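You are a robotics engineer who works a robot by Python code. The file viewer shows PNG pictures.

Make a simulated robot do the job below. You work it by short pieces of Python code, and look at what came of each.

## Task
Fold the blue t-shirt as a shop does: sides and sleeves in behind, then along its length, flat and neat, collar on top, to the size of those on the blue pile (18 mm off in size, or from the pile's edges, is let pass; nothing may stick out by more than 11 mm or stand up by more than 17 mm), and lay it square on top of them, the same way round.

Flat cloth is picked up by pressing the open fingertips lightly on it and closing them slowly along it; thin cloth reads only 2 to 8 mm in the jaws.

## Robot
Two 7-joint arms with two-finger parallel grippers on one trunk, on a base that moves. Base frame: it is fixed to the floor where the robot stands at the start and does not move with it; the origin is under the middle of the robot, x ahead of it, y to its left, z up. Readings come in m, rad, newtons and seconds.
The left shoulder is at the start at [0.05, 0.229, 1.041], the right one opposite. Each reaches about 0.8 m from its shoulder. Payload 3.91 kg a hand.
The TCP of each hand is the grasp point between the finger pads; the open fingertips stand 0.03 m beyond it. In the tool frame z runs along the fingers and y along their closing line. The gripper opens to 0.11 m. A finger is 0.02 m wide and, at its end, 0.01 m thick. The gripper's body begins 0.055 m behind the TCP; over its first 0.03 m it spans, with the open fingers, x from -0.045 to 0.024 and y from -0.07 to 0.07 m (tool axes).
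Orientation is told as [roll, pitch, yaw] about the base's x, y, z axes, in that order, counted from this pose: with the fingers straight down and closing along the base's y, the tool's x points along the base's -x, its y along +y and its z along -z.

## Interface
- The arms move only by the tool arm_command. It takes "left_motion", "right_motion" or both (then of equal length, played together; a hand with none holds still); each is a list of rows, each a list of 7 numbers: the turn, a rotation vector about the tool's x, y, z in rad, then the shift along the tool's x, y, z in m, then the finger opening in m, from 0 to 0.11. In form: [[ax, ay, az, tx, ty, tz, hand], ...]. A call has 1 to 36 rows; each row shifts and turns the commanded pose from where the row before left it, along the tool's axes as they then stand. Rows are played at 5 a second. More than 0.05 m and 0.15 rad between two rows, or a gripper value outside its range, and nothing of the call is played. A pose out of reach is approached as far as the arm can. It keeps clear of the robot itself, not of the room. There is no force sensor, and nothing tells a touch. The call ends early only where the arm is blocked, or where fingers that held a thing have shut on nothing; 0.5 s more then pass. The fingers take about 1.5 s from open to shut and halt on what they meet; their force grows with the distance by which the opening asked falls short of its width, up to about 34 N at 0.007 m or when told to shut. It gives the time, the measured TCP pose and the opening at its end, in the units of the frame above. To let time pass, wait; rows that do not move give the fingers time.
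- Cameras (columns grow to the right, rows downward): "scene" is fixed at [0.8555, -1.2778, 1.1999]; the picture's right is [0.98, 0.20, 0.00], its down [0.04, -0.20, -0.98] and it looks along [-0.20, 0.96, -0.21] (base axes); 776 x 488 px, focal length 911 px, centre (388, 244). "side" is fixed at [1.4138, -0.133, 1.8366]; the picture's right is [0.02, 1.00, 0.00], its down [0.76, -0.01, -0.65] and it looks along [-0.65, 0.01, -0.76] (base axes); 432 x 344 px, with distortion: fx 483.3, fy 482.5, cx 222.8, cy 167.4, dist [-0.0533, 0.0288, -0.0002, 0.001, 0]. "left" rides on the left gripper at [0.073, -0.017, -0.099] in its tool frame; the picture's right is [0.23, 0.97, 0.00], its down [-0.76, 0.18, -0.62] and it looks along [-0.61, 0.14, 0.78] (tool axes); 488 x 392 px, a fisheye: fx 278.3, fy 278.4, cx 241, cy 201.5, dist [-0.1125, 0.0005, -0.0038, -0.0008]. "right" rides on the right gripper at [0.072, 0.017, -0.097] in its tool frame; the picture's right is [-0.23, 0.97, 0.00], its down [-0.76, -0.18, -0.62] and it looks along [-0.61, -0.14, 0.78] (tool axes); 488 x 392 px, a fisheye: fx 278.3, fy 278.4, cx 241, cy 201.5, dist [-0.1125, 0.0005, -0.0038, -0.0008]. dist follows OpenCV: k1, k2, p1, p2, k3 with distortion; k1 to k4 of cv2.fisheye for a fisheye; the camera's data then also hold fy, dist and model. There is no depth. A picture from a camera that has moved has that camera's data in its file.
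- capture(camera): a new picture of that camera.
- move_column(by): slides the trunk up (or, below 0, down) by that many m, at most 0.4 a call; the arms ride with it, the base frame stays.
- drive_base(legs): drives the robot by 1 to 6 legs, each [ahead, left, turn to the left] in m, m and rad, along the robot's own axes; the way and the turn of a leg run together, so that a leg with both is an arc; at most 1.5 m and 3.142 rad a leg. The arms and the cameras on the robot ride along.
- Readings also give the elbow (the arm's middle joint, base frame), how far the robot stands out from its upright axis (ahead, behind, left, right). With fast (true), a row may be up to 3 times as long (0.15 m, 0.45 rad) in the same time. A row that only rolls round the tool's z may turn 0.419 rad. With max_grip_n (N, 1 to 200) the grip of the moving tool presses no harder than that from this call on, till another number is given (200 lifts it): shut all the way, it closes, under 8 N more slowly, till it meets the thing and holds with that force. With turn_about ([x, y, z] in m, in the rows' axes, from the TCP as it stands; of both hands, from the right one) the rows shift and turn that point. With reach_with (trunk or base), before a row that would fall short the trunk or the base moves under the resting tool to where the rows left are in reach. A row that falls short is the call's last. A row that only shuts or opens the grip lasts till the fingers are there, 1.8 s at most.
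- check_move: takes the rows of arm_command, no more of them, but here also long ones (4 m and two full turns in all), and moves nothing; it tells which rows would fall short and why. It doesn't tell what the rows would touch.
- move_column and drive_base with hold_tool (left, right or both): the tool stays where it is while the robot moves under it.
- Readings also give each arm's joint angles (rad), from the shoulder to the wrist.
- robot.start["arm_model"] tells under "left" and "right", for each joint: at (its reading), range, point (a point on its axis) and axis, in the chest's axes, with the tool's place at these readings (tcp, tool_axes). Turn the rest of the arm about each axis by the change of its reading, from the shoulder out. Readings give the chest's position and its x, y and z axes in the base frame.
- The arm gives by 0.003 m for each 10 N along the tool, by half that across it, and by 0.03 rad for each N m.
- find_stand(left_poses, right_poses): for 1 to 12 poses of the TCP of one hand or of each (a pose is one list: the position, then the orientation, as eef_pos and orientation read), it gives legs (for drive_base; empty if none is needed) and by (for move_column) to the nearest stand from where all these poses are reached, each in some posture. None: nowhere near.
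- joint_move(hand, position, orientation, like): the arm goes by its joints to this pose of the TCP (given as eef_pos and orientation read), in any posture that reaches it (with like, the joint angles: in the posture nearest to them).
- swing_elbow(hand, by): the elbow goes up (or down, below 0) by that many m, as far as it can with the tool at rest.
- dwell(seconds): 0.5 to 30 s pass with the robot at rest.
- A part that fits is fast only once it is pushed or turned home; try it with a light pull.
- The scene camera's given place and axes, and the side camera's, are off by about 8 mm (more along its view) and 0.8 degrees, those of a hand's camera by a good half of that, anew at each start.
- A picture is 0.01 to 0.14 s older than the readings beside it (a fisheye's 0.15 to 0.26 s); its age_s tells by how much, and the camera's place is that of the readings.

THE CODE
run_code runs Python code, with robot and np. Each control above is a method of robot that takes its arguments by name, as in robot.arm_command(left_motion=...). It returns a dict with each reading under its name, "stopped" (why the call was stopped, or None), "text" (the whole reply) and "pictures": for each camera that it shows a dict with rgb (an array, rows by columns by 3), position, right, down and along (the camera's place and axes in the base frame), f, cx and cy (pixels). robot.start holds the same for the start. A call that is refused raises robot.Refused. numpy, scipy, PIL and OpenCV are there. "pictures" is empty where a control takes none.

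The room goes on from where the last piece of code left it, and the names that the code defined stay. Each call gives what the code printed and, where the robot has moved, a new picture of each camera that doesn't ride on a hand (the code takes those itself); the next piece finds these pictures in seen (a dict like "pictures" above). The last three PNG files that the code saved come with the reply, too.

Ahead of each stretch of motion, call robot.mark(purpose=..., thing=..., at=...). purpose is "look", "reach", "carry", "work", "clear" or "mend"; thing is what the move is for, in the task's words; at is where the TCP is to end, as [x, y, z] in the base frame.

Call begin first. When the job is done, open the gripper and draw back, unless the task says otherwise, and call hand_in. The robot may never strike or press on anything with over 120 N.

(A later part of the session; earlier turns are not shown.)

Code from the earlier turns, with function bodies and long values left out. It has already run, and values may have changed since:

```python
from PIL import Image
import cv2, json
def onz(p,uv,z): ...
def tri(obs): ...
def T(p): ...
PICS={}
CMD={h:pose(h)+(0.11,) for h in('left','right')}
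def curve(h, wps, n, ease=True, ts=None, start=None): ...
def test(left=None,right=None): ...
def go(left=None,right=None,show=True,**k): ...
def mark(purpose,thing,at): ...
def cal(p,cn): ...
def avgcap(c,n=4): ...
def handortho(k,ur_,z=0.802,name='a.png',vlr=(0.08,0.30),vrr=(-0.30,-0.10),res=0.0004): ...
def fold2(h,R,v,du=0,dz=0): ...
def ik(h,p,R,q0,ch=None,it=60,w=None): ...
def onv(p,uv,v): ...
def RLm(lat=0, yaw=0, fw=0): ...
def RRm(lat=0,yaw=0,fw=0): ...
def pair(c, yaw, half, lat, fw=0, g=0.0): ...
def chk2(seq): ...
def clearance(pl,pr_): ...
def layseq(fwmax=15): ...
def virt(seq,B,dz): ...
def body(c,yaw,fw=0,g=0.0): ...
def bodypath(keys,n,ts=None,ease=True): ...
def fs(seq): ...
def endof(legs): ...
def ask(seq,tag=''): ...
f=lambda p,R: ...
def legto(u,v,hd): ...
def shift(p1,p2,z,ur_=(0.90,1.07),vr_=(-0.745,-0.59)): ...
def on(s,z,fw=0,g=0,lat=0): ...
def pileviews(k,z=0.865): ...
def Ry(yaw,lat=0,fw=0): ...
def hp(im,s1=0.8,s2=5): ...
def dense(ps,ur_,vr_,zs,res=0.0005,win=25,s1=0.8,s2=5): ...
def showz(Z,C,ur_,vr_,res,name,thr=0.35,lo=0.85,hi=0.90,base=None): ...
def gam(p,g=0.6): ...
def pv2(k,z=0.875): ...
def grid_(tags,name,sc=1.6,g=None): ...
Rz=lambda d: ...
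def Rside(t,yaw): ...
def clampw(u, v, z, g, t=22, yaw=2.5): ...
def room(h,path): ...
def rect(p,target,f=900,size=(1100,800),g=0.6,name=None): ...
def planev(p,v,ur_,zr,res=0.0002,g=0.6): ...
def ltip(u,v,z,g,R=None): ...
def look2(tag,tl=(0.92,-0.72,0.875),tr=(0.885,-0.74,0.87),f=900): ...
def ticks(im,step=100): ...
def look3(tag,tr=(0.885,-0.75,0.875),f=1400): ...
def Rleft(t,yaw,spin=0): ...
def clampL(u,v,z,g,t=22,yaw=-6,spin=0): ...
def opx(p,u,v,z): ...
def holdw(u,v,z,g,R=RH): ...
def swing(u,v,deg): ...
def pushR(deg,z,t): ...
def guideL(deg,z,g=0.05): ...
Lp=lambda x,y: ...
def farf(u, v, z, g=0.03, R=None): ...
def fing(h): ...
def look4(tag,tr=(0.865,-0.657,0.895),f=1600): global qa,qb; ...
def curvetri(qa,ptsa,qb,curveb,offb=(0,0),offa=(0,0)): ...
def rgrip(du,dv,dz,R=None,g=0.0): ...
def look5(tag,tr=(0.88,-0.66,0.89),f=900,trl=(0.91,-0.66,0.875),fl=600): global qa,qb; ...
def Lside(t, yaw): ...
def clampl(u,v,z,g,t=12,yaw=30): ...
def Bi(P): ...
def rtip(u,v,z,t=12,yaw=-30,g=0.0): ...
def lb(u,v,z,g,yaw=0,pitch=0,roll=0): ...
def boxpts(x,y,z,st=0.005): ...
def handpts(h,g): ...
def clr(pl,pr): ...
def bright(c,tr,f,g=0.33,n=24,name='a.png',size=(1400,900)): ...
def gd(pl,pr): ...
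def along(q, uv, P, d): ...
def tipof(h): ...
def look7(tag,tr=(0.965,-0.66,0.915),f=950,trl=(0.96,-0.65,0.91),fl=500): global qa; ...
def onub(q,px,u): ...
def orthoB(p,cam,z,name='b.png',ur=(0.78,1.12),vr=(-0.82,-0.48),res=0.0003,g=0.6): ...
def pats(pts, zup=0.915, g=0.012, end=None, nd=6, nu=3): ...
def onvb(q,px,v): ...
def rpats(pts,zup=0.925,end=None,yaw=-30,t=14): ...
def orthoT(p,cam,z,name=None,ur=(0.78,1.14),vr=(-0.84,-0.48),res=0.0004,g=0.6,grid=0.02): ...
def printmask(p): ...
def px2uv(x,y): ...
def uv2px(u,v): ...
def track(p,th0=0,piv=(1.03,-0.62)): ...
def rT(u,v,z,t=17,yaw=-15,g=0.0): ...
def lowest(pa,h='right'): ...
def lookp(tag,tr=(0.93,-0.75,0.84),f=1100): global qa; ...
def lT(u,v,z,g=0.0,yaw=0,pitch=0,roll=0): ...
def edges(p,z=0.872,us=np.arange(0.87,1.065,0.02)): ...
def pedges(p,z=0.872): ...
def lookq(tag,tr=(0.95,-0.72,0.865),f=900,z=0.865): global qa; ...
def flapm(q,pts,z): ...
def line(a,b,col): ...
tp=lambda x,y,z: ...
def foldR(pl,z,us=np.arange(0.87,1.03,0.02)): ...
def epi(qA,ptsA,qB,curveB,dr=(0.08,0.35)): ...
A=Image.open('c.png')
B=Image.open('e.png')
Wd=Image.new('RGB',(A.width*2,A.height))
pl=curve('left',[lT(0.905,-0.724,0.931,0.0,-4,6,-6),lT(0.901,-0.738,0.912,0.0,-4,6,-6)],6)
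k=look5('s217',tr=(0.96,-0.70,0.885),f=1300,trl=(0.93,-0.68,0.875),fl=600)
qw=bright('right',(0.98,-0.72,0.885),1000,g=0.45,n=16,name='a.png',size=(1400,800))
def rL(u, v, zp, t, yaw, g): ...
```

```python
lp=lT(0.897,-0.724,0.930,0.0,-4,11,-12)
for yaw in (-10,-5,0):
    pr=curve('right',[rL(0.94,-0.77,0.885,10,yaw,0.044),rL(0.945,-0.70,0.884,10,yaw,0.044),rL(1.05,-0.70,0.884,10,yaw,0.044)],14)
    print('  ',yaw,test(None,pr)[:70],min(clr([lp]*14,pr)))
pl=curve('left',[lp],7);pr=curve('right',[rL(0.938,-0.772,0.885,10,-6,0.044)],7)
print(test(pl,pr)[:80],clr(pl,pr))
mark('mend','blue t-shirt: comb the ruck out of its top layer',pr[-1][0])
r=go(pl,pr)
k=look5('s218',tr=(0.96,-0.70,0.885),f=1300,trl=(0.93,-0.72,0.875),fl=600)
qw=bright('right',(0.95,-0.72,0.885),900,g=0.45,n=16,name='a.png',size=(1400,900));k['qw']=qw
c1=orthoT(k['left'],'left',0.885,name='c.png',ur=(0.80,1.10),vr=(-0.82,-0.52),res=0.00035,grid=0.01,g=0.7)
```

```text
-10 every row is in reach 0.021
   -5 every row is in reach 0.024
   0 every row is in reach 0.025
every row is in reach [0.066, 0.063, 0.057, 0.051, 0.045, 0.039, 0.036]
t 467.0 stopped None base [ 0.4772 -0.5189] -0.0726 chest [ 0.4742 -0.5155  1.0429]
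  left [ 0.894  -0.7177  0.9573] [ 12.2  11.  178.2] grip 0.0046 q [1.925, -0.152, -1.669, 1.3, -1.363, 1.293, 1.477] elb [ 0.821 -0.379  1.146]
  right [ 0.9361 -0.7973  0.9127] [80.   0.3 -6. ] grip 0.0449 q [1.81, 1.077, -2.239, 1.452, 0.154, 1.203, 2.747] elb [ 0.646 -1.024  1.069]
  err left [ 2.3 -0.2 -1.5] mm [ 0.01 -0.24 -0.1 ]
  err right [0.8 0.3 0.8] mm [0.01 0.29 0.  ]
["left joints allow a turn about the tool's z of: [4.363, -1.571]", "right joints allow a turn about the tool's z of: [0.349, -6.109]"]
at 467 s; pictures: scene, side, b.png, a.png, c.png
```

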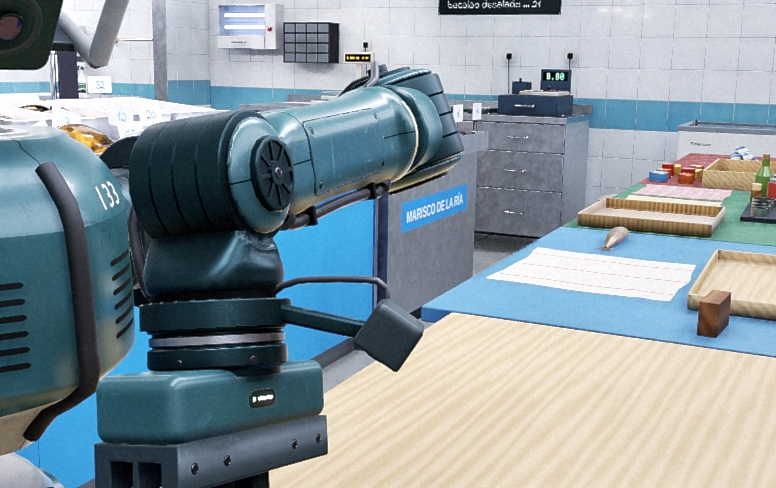

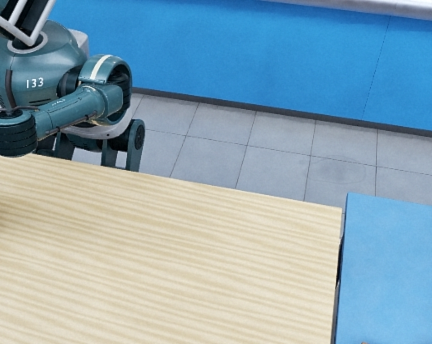

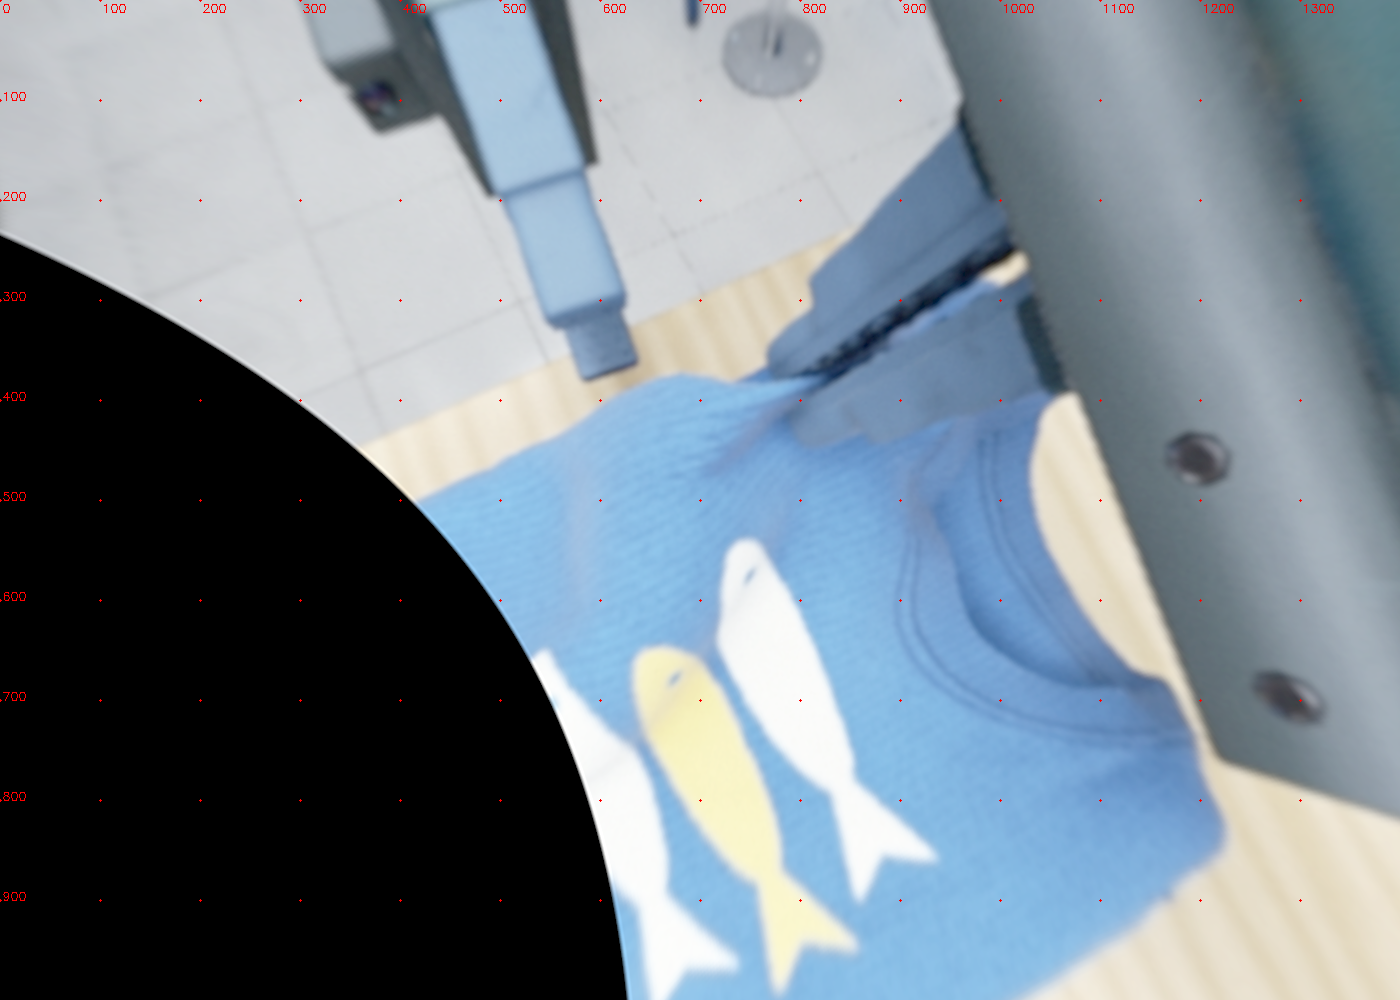

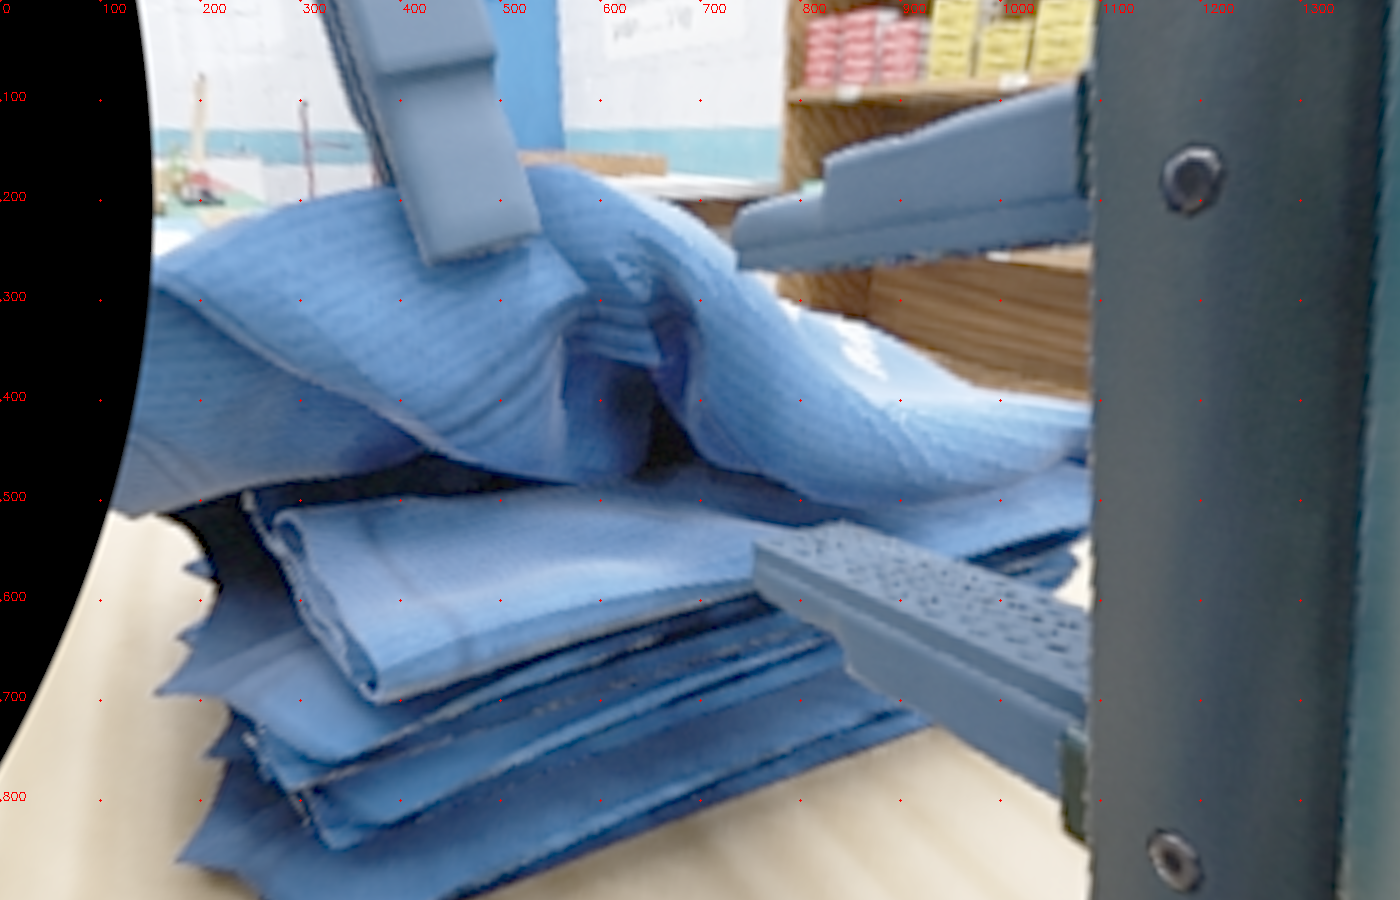

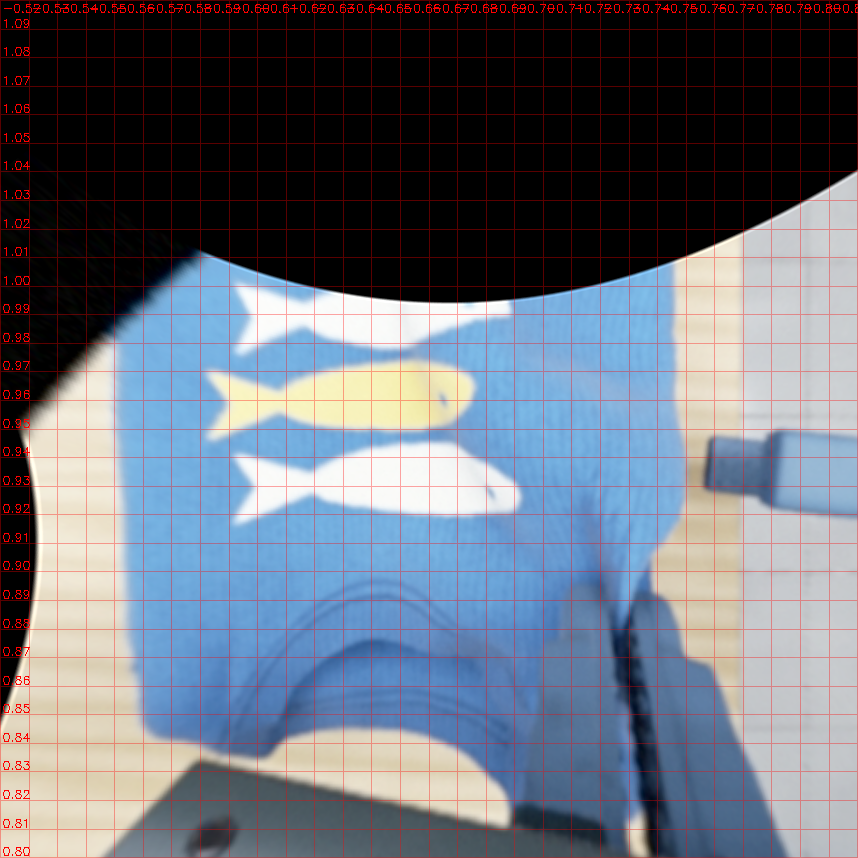

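```python
for nm,px in dict(wallnear=(562,470),walltop=(565,345),wallin=(640,465),farwall=(700,455),farwall2=(770,477),land=(840,503),archtop=(655,365),mouthfar=(697,350)).items():
    print(nm,[T(onz(qw,px,z)).round(3).ravel() for z in (0.873,0.877)] if px[1]>450 else [onv(qw,px,v).round(3).ravel() for v in (-0.71,-0.73)])
```

```text
wallnear [array([ 0.93 , -0.685,  0.873]), array([ 0.926, -0.695,  0.877])]
walltop [array([ 0.922, -0.71 ,  0.911]), array([ 0.914, -0.73 ,  0.916])]
wallin [array([ 0.949, -0.692,  0.873]), array([ 0.944, -0.702,  0.877])]
farwall [array([ 0.966, -0.694,  0.873]), array([ 0.96 , -0.704,  0.877])]
farwall2 [array([ 0.972, -0.717,  0.873]), array([ 0.966, -0.726,  0.877])]
land [array([ 0.976, -0.739,  0.873]), array([ 0.97 , -0.747,  0.877])]
archtop [array([ 0.944, -0.71 ,  0.904]), array([ 0.933, -0.73 ,  0.909])]
mouthfar [array([ 0.955, -0.71 ,  0.906]), array([ 0.943, -0.73 ,  0.911])]
at 467 s; pictures: none, as the robot has not moved
```

```python
pr=curve('right',[rL(0.945,-0.735,0.885,10,-6,0.044),rL(0.953,-0.710,0.882,10,-6,0.044),rL(0.975,-0.704,0.881,10,-5,0.044),rL(1.0,-0.703,0.881,10,-4,0.044)],14)
print(test(None,pr)[:80],clr([CMD['left']]*len(pr),pr),lowest(pr))
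mark('mend','blue t-shirt: comb the ruck out of its top layer',pr[-1][0])
r=go(None,pr)
k=look5('s219',tr=(0.96,-0.70,0.885),f=1300,trl=(0.95,-0.72,0.875),fl=600)
qw=bright('right',(0.97,-0.71,0.885),700,g=0.45,n=16,name='a.png',size=(1400,900));k['qw']=qw
```

```text
every row is in reach [0.034, 0.03, 0.028, 0.028, 0.029, 0.029, 0.031, 0.034, 0.042, 0.05, 0.057, 0.06, 0.06, 0.06] [0.869, 0.869, 0.869, 0.852, 0.852, 0.852, 0.85, 0.849, 0.849, 0.849, 0.848, 0.848, 0.848, 0.848]
t 470.4 stopped None base [ 0.4772 -0.5189] -0.0726 chest [ 0.4741 -0.5154  1.0417]
  left [ 0.894  -0.7178  0.9571] [ 12.1  10.9 178.1] grip 0.0044 q [1.927, -0.152, -1.667, 1.299, -1.361, 1.297, 1.475] elb [ 0.82  -0.379  1.146]
  right [ 0.999  -0.7289  0.9085] [80.2  0.3 -3.7] grip 0.0449 q [1.714, 0.794, -2.178, 1.246, 0.265, 1.185, 2.74] elb [ 0.719 -0.973  1.063]
  err right [ 0.8 -0.3  0.6] mm [0.24 0.33 0.3 ]
["right joints allow a turn about the tool's z of: [0.349, -6.283]"]
at 470 s; pictures: scene, side, b.png, a.png
```

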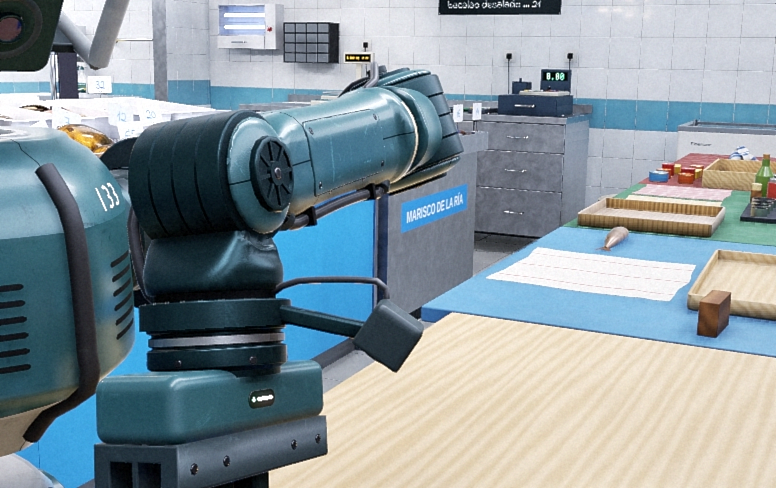

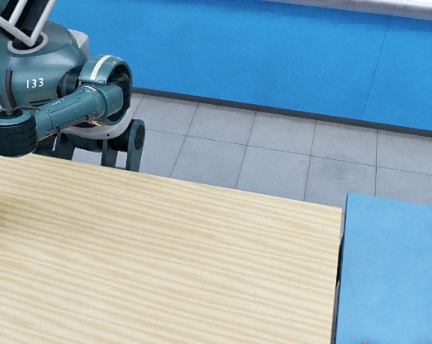

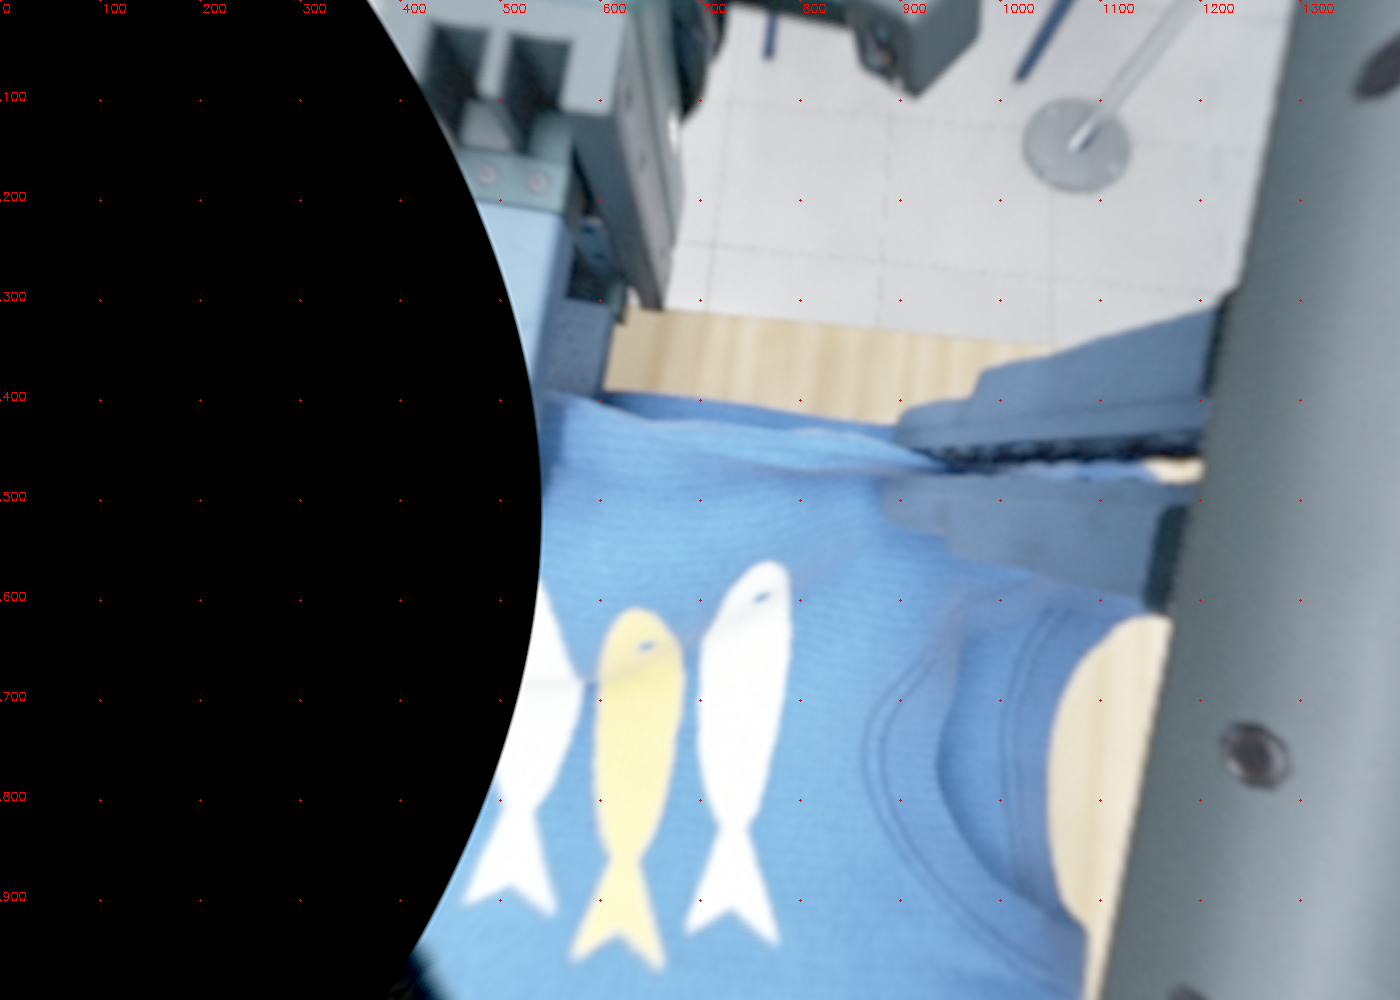

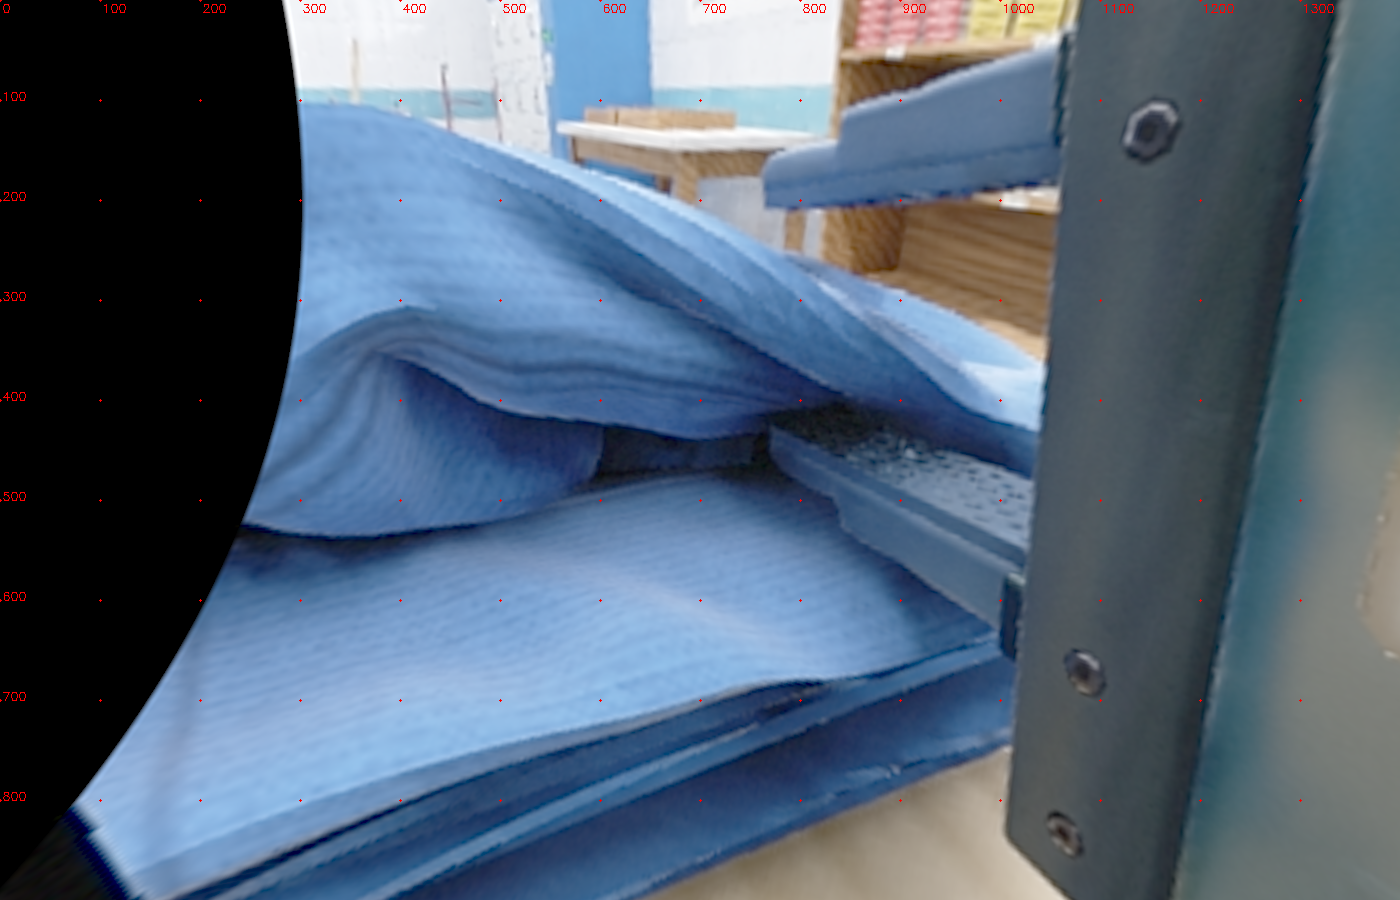

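```python
qd=bright('right',(0.972,-0.695,0.882),1900,g=0.3,n=30,name='a.png',size=(1400,800));k['qd']=qd
im=qd['rgb'].astype(np.float32);g=im.mean(2);cl=cv2.createCLAHE(4.0,(6,4)).apply(g.astype(np.uint8));Image.fromarray(ticks(np.dstack([cl]*3))).save('b.png')
print(T(qd['position']))
```

```text
[ 0.91438946 -0.82212098  0.94807716]
at 470 s; pictures: a.png, b.png
```

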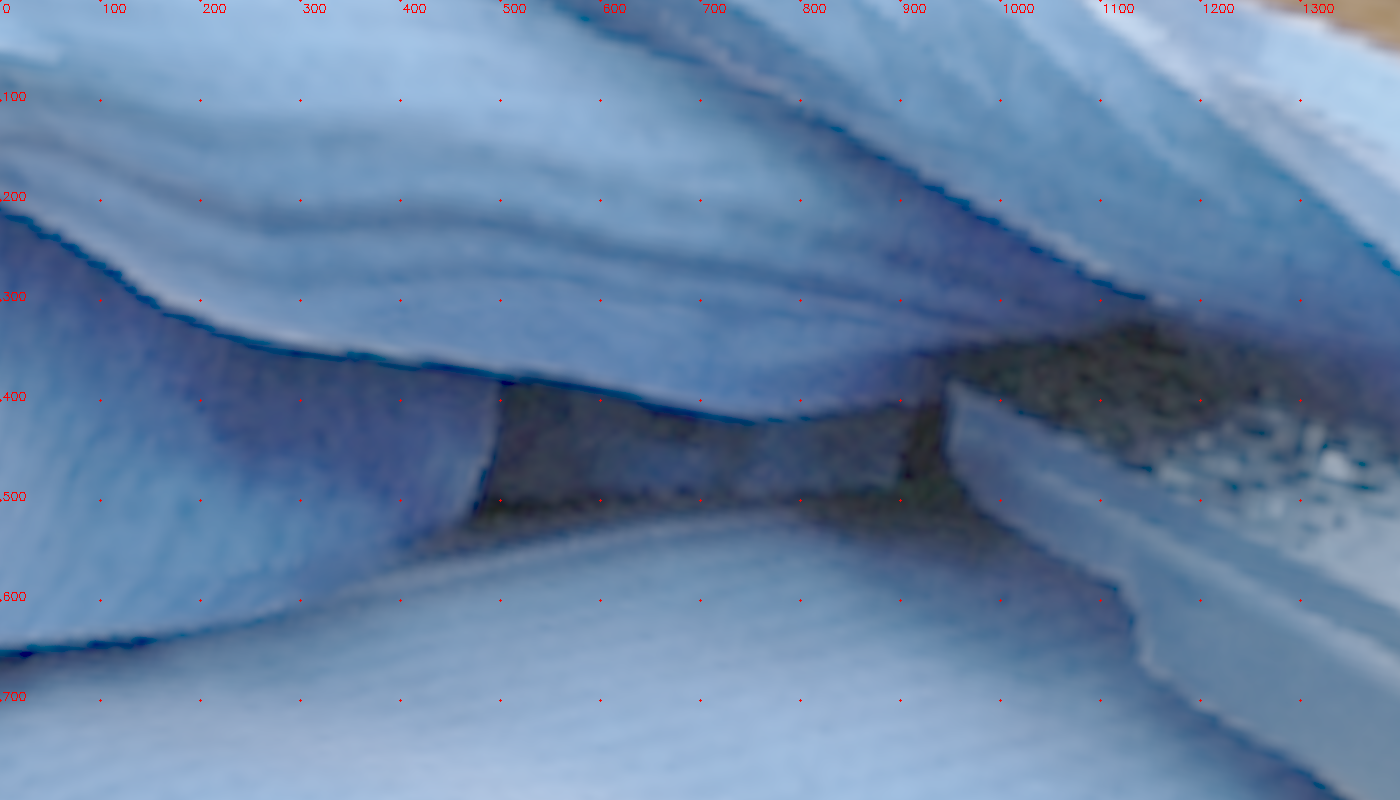

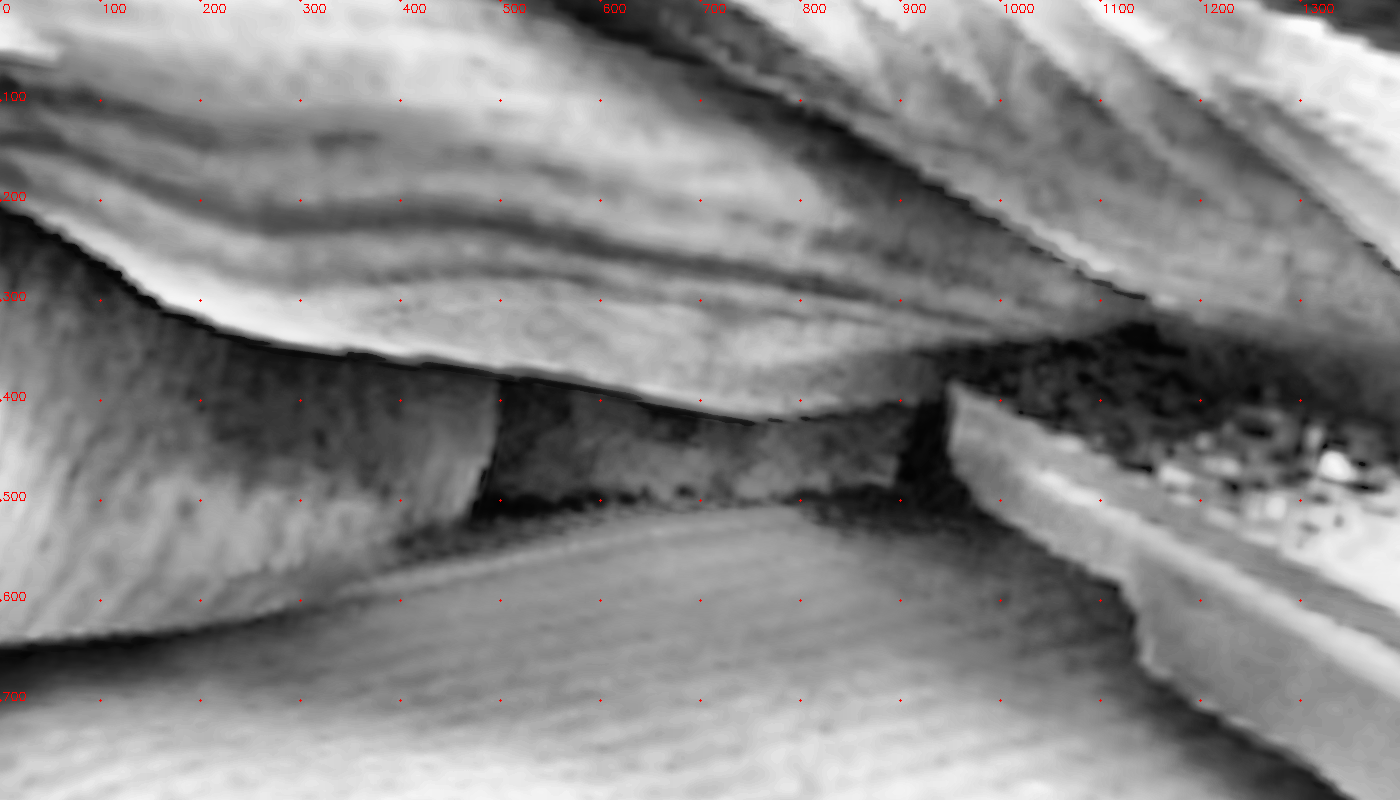

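```python
for nm,px in dict(e0=(0,650),e1=(300,605),B=(475,520),bay=(510,497),mid=(700,495),K=(895,485),seam=(780,512),seam0=(400,580)).items():
    print(nm,[T(onz(qd,px,z)).round(3).ravel()[:2] for z in (0.866,0.870,0.874,0.878)])
# earlier views of the same bend
q17=PICS['s217']['qw'];q18=PICS['s218']['qw']
a=rect(cal(PICS['s218']['right'],'right'),(0.96,-0.69,0.882),f=2400,size=(1000,600),g=0.3);b=rect(cal(PICS['s217']['right'],'right'),(0.96,-0.69,0.882),f=2600,size=(1000,600),g=0.3)
Image.fromarray(np.vstack([ticks(a['rgb']),ticks(b['rgb'])])).save('a.png')
```

```text
e0 [array([ 0.917, -0.683]), array([ 0.916, -0.69 ]), array([ 0.916, -0.697]), array([ 0.916, -0.704])]
e1 [array([ 0.94 , -0.687]), array([ 0.939, -0.693]), array([ 0.937, -0.7  ]), array([ 0.936, -0.706])]
B [array([ 0.957, -0.679]), array([ 0.955, -0.686]), array([ 0.953, -0.693]), array([ 0.951, -0.7  ])]
bay [array([ 0.962, -0.676]), array([ 0.959, -0.683]), array([ 0.957, -0.69 ]), array([ 0.955, -0.697])]
mid [array([ 0.978, -0.683]), array([ 0.975, -0.689]), array([ 0.971, -0.696]), array([ 0.968, -0.703])]
K [array([ 0.995, -0.688]), array([ 0.991, -0.695]), array([ 0.987, -0.701]), array([ 0.983, -0.708])]
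seam [array([ 0.983, -0.689]), array([ 0.979, -0.695]), array([ 0.976, -0.702]), array([ 0.973, -0.708])]
seam0 [array([ 0.948, -0.686]), array([ 0.947, -0.693]), array([ 0.945, -0.699]), array([ 0.943, -0.706])]
at 470 s; pictures: a.png
```

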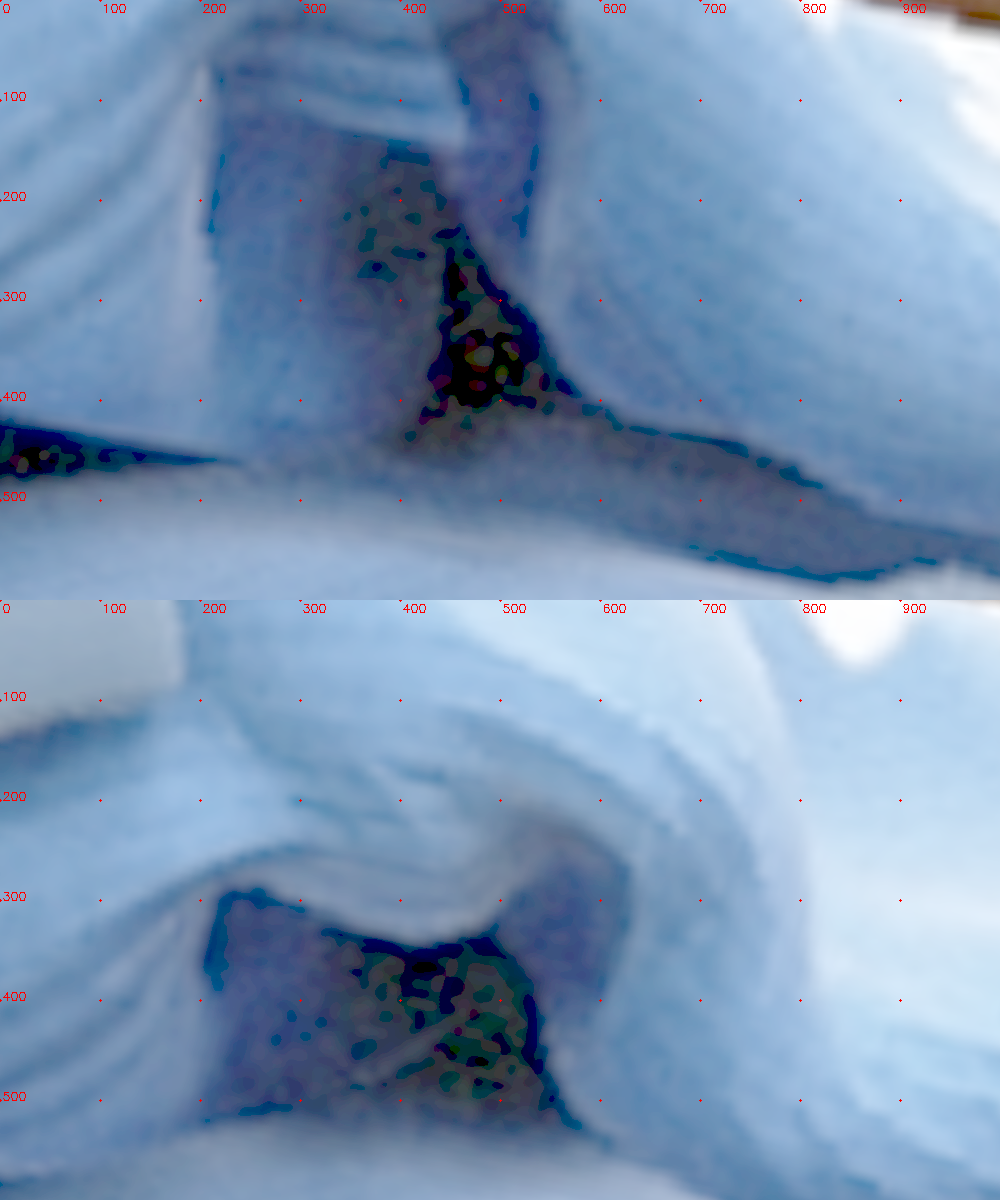

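```python
pr=curve('right',[rL(0.977,-0.706,0.884,10,-4,0.044),rL(0.974,-0.678,0.884,11,-4,0.044)],7)
pr+=curve('right',[rL(0.985,-0.675,0.883,11,-4,0.044),rL(1.003,-0.677,0.883,11,-4,0.044)],6,start=pr[-1])
print(test(None,pr)[:80],clr([CMD['left']]*len(pr),pr),lowest(pr))
P=pr[-1][0]+handpts('right',0.044)@pr[-1][1].T;m=P[:,2]<0.862;print('low parts reach v',P[m,1].max())
mark('mend','blue t-shirt: straighten its right sleeve',pr[-1][0])
r=go(None,pr)
k=look5('s220',tr=(0.96,-0.70,0.885),f=1300,trl=(0.95,-0.72,0.875),fl=600)
qw=bright('right',(0.97,-0.70,0.885),650,g=0.4,n=16,name='c.png',size=(1400,900));k['qw']=qw
qd=bright('right',(0.972,-0.69,0.882),1500,g=0.3,n=30,name='a.png',size=(1400,800));k['qd']=qd
```

```text
every row is in reach [0.062, 0.061, 0.056, 0.054, 0.048, 0.042, 0.036, 0.035, 0.033, 0.032, 0.032, 0.033, 0.033] [0.849, 0.851, 0.851, 0.852, 0.852, 0.853, 0.853, 0.853, 0.852, 0.852, 0.852, 0.852, 0.852]
low parts reach v -0.7674183991213902
t 473.3 stopped None base [ 0.4772 -0.5189] -0.0726 chest [ 0.4742 -0.5154  1.0417]
  left [ 0.8941 -0.7178  0.9571] [ 12.1  10.9 178.2] grip 0.0044 q [1.927, -0.152, -1.667, 1.299, -1.361, 1.297, 1.475] elb [ 0.82  -0.379  1.146]
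  right [ 1.0022 -0.7022  0.9108] [79.   0.2 -3.8] grip 0.0449 q [1.723, 0.764, -2.161, 1.288, 0.253, 1.107, 2.763] elb [ 0.726 -0.966  1.066]
  err right [ 1.  -0.   0.5] mm [0.02 0.17 0.18]
["right joints allow a turn about the tool's z of: [0.349, -6.283]"]
at 473 s; pictures: scene, side, b.png, c.png, a.png
```

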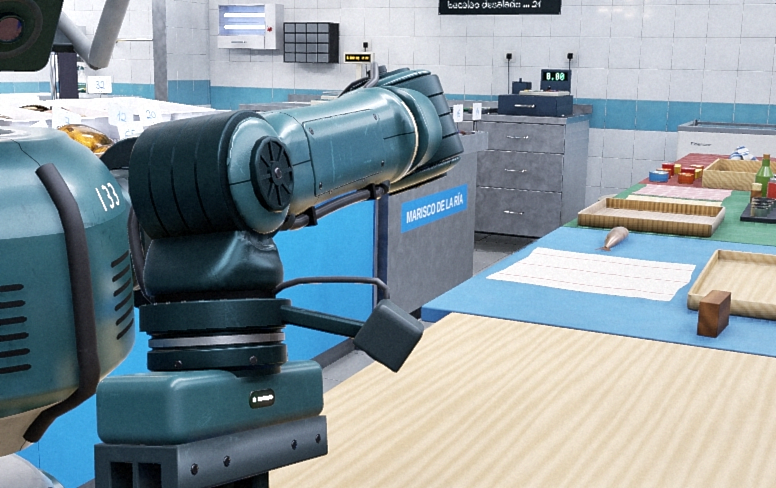

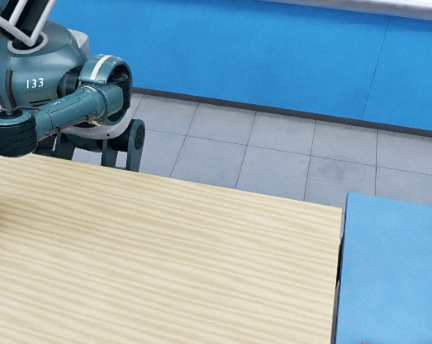

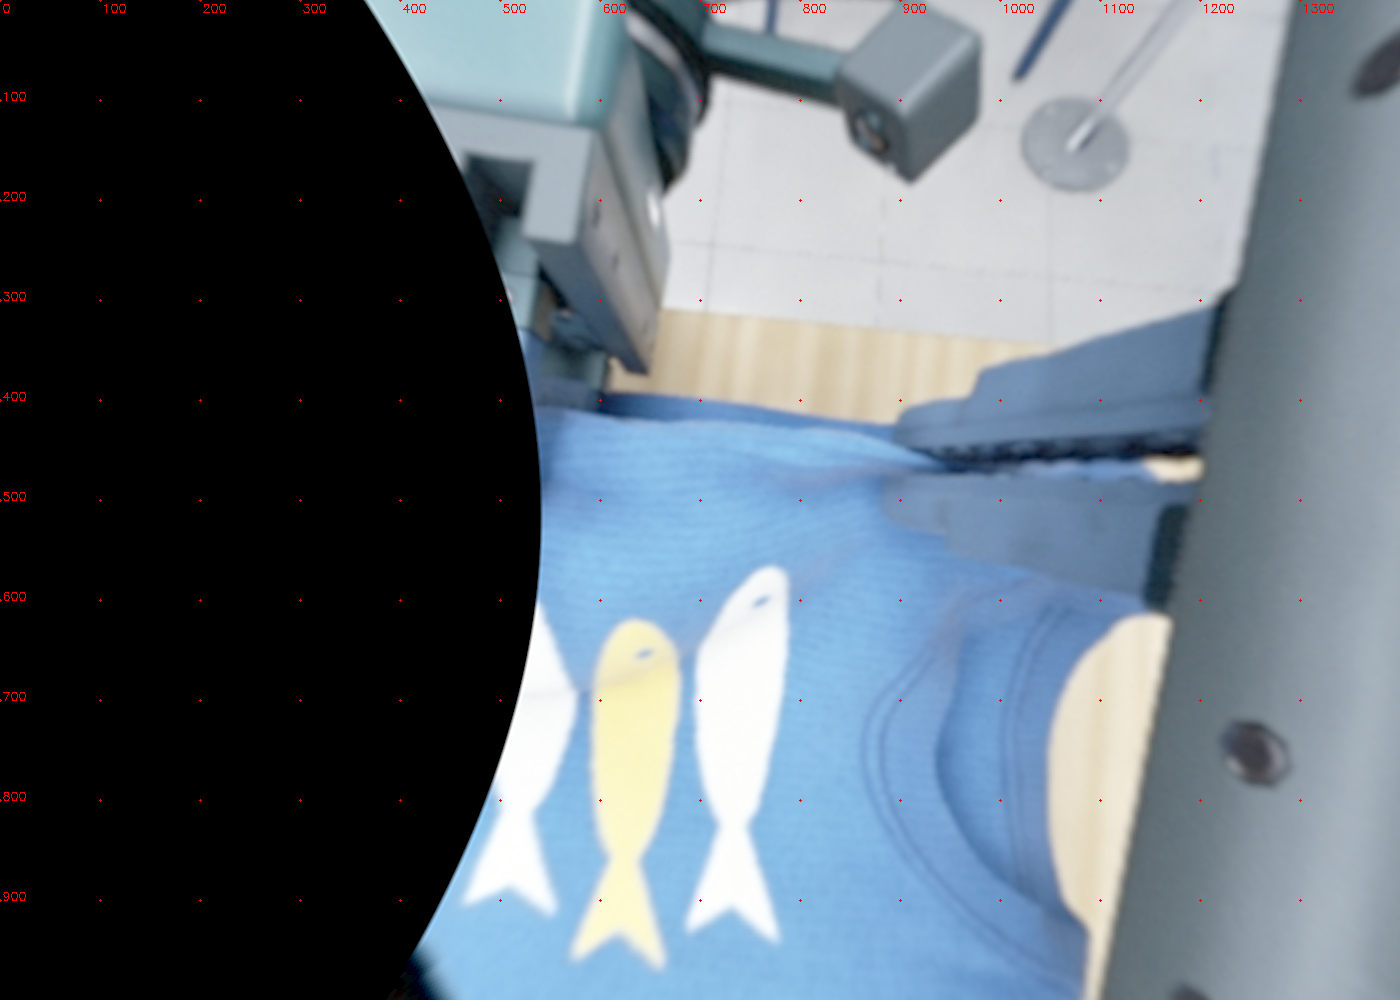

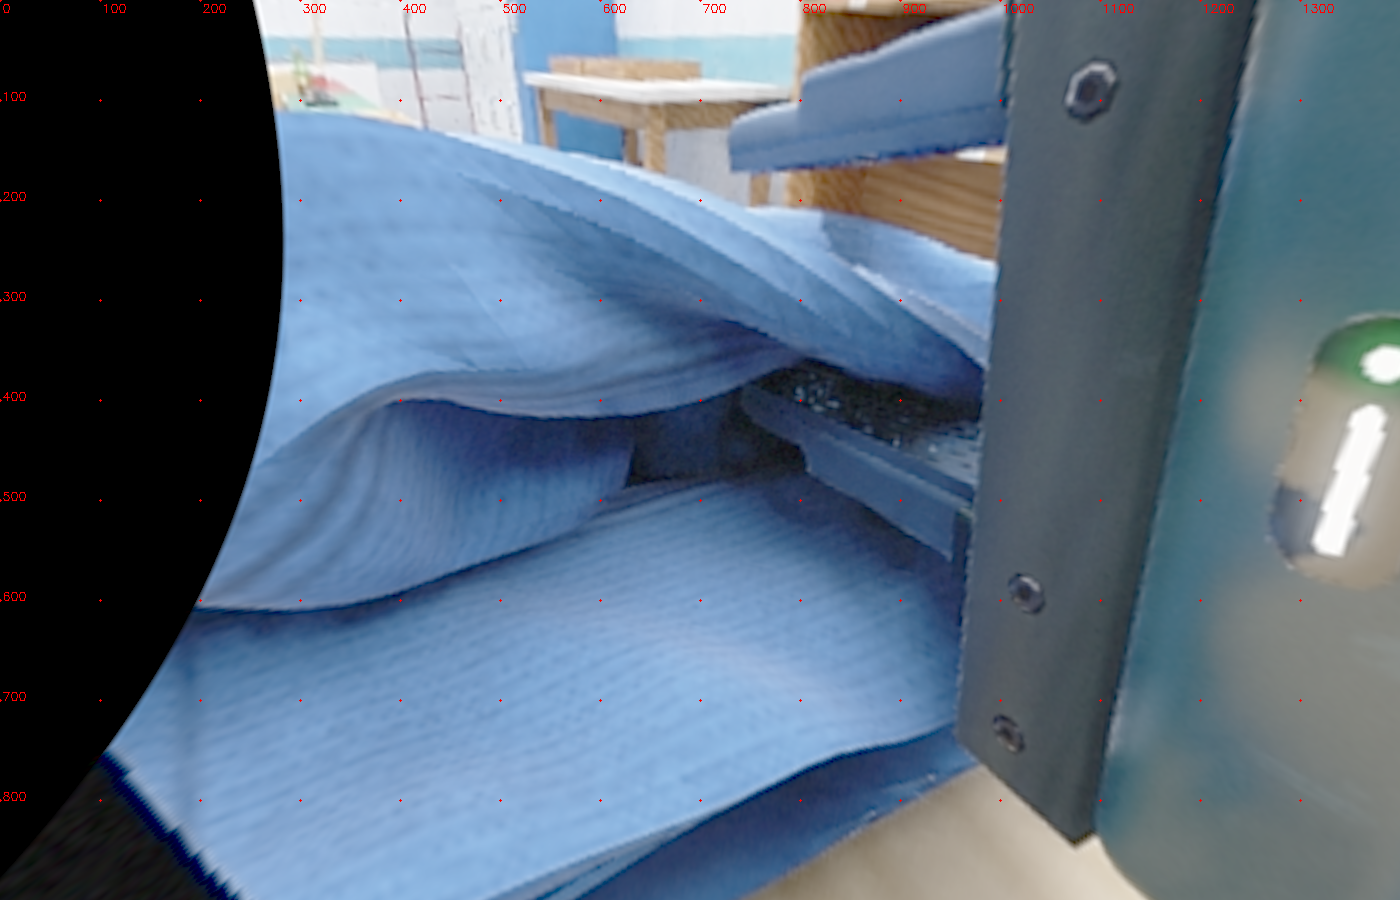

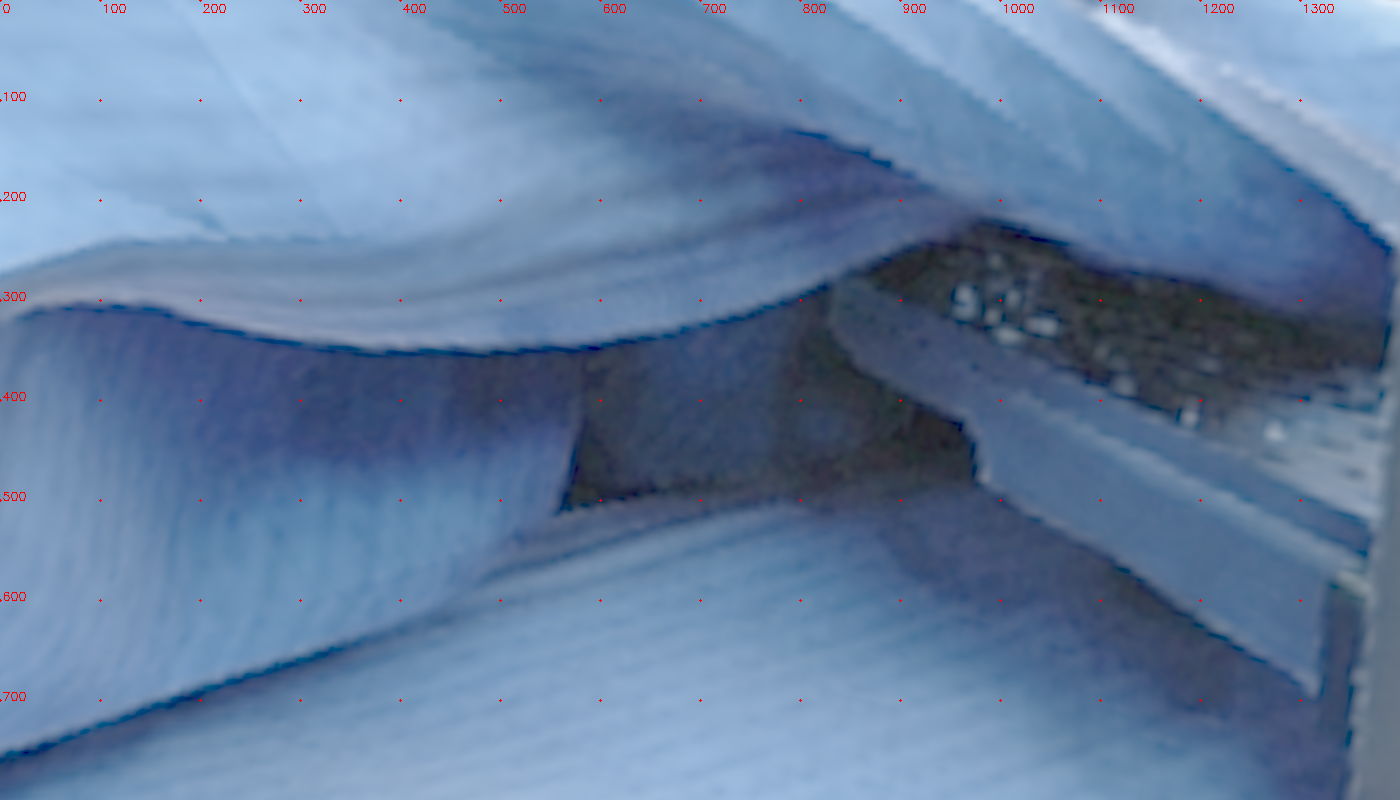

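```python
qa9=PICS['s219']['qd']
for nm,a,b in [('B',(475,518),(558,513)),('stitch',(752,490),(783,480)),('K',(895,485),(885,470))]:
    X,e=tri([(qa9,np.array(a,float)),(qd,np.array(b,float))]);print(nm,T(X).round(4),e)
for nm,px in dict(e0=(0,755),e1=(400,622),B=(558,513),bay=(590,497),st=(783,485),K=(885,470)).items():
    print(nm,[T(onz(qd,px,z)).round(3).ravel()[:2] for z in (0.866,0.870,0.874,0.878)])
qe=bright('right',(0.98,-0.685,0.88),2600,g=0.3,n=60,name='a.png',size=(1400,800))
g=qe['rgb'].astype(np.float32).mean(2);g=cv2.GaussianBlur(g,(0,0),3);g=np.clip((g-45)/(130-45),0,1)*255
Image.fromarray(ticks(np.dstack([g.astype(np.uint8)]*3))).save('a.png')
```

```text
B [ 0.9555 -0.6908  0.8739] [array([ 19.5, -12.8]), array([-17.3,  12.4])]
stitch [ 0.9794 -0.6914  0.871 ] [array([ 9.1, -6.7]), array([-8. ,  6.2])]
K [ 0.9961 -0.6862  0.8647] [array([ 0.2, -0.2]), array([-0.2,  0.1])]
e0 [array([ 0.909, -0.69 ]), array([ 0.909, -0.694]), array([ 0.909, -0.699]), array([ 0.91 , -0.704])]
e1 [array([ 0.942, -0.688]), array([ 0.941, -0.693]), array([ 0.94 , -0.698]), array([ 0.939, -0.703])]
B [array([ 0.962, -0.679]), array([ 0.96 , -0.684]), array([ 0.958, -0.69 ]), array([ 0.955, -0.695])]
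bay [array([ 0.966, -0.678]), array([ 0.963, -0.683]), array([ 0.961, -0.689]), array([ 0.959, -0.694])]
st [array([ 0.984, -0.685]), array([ 0.981, -0.69 ]), array([ 0.978, -0.695]), array([ 0.975, -0.7  ])]
K [array([ 0.995, -0.688]), array([ 0.991, -0.693]), array([ 0.988, -0.698]), array([ 0.984, -0.703])]
at 473 s; pictures: a.png
```

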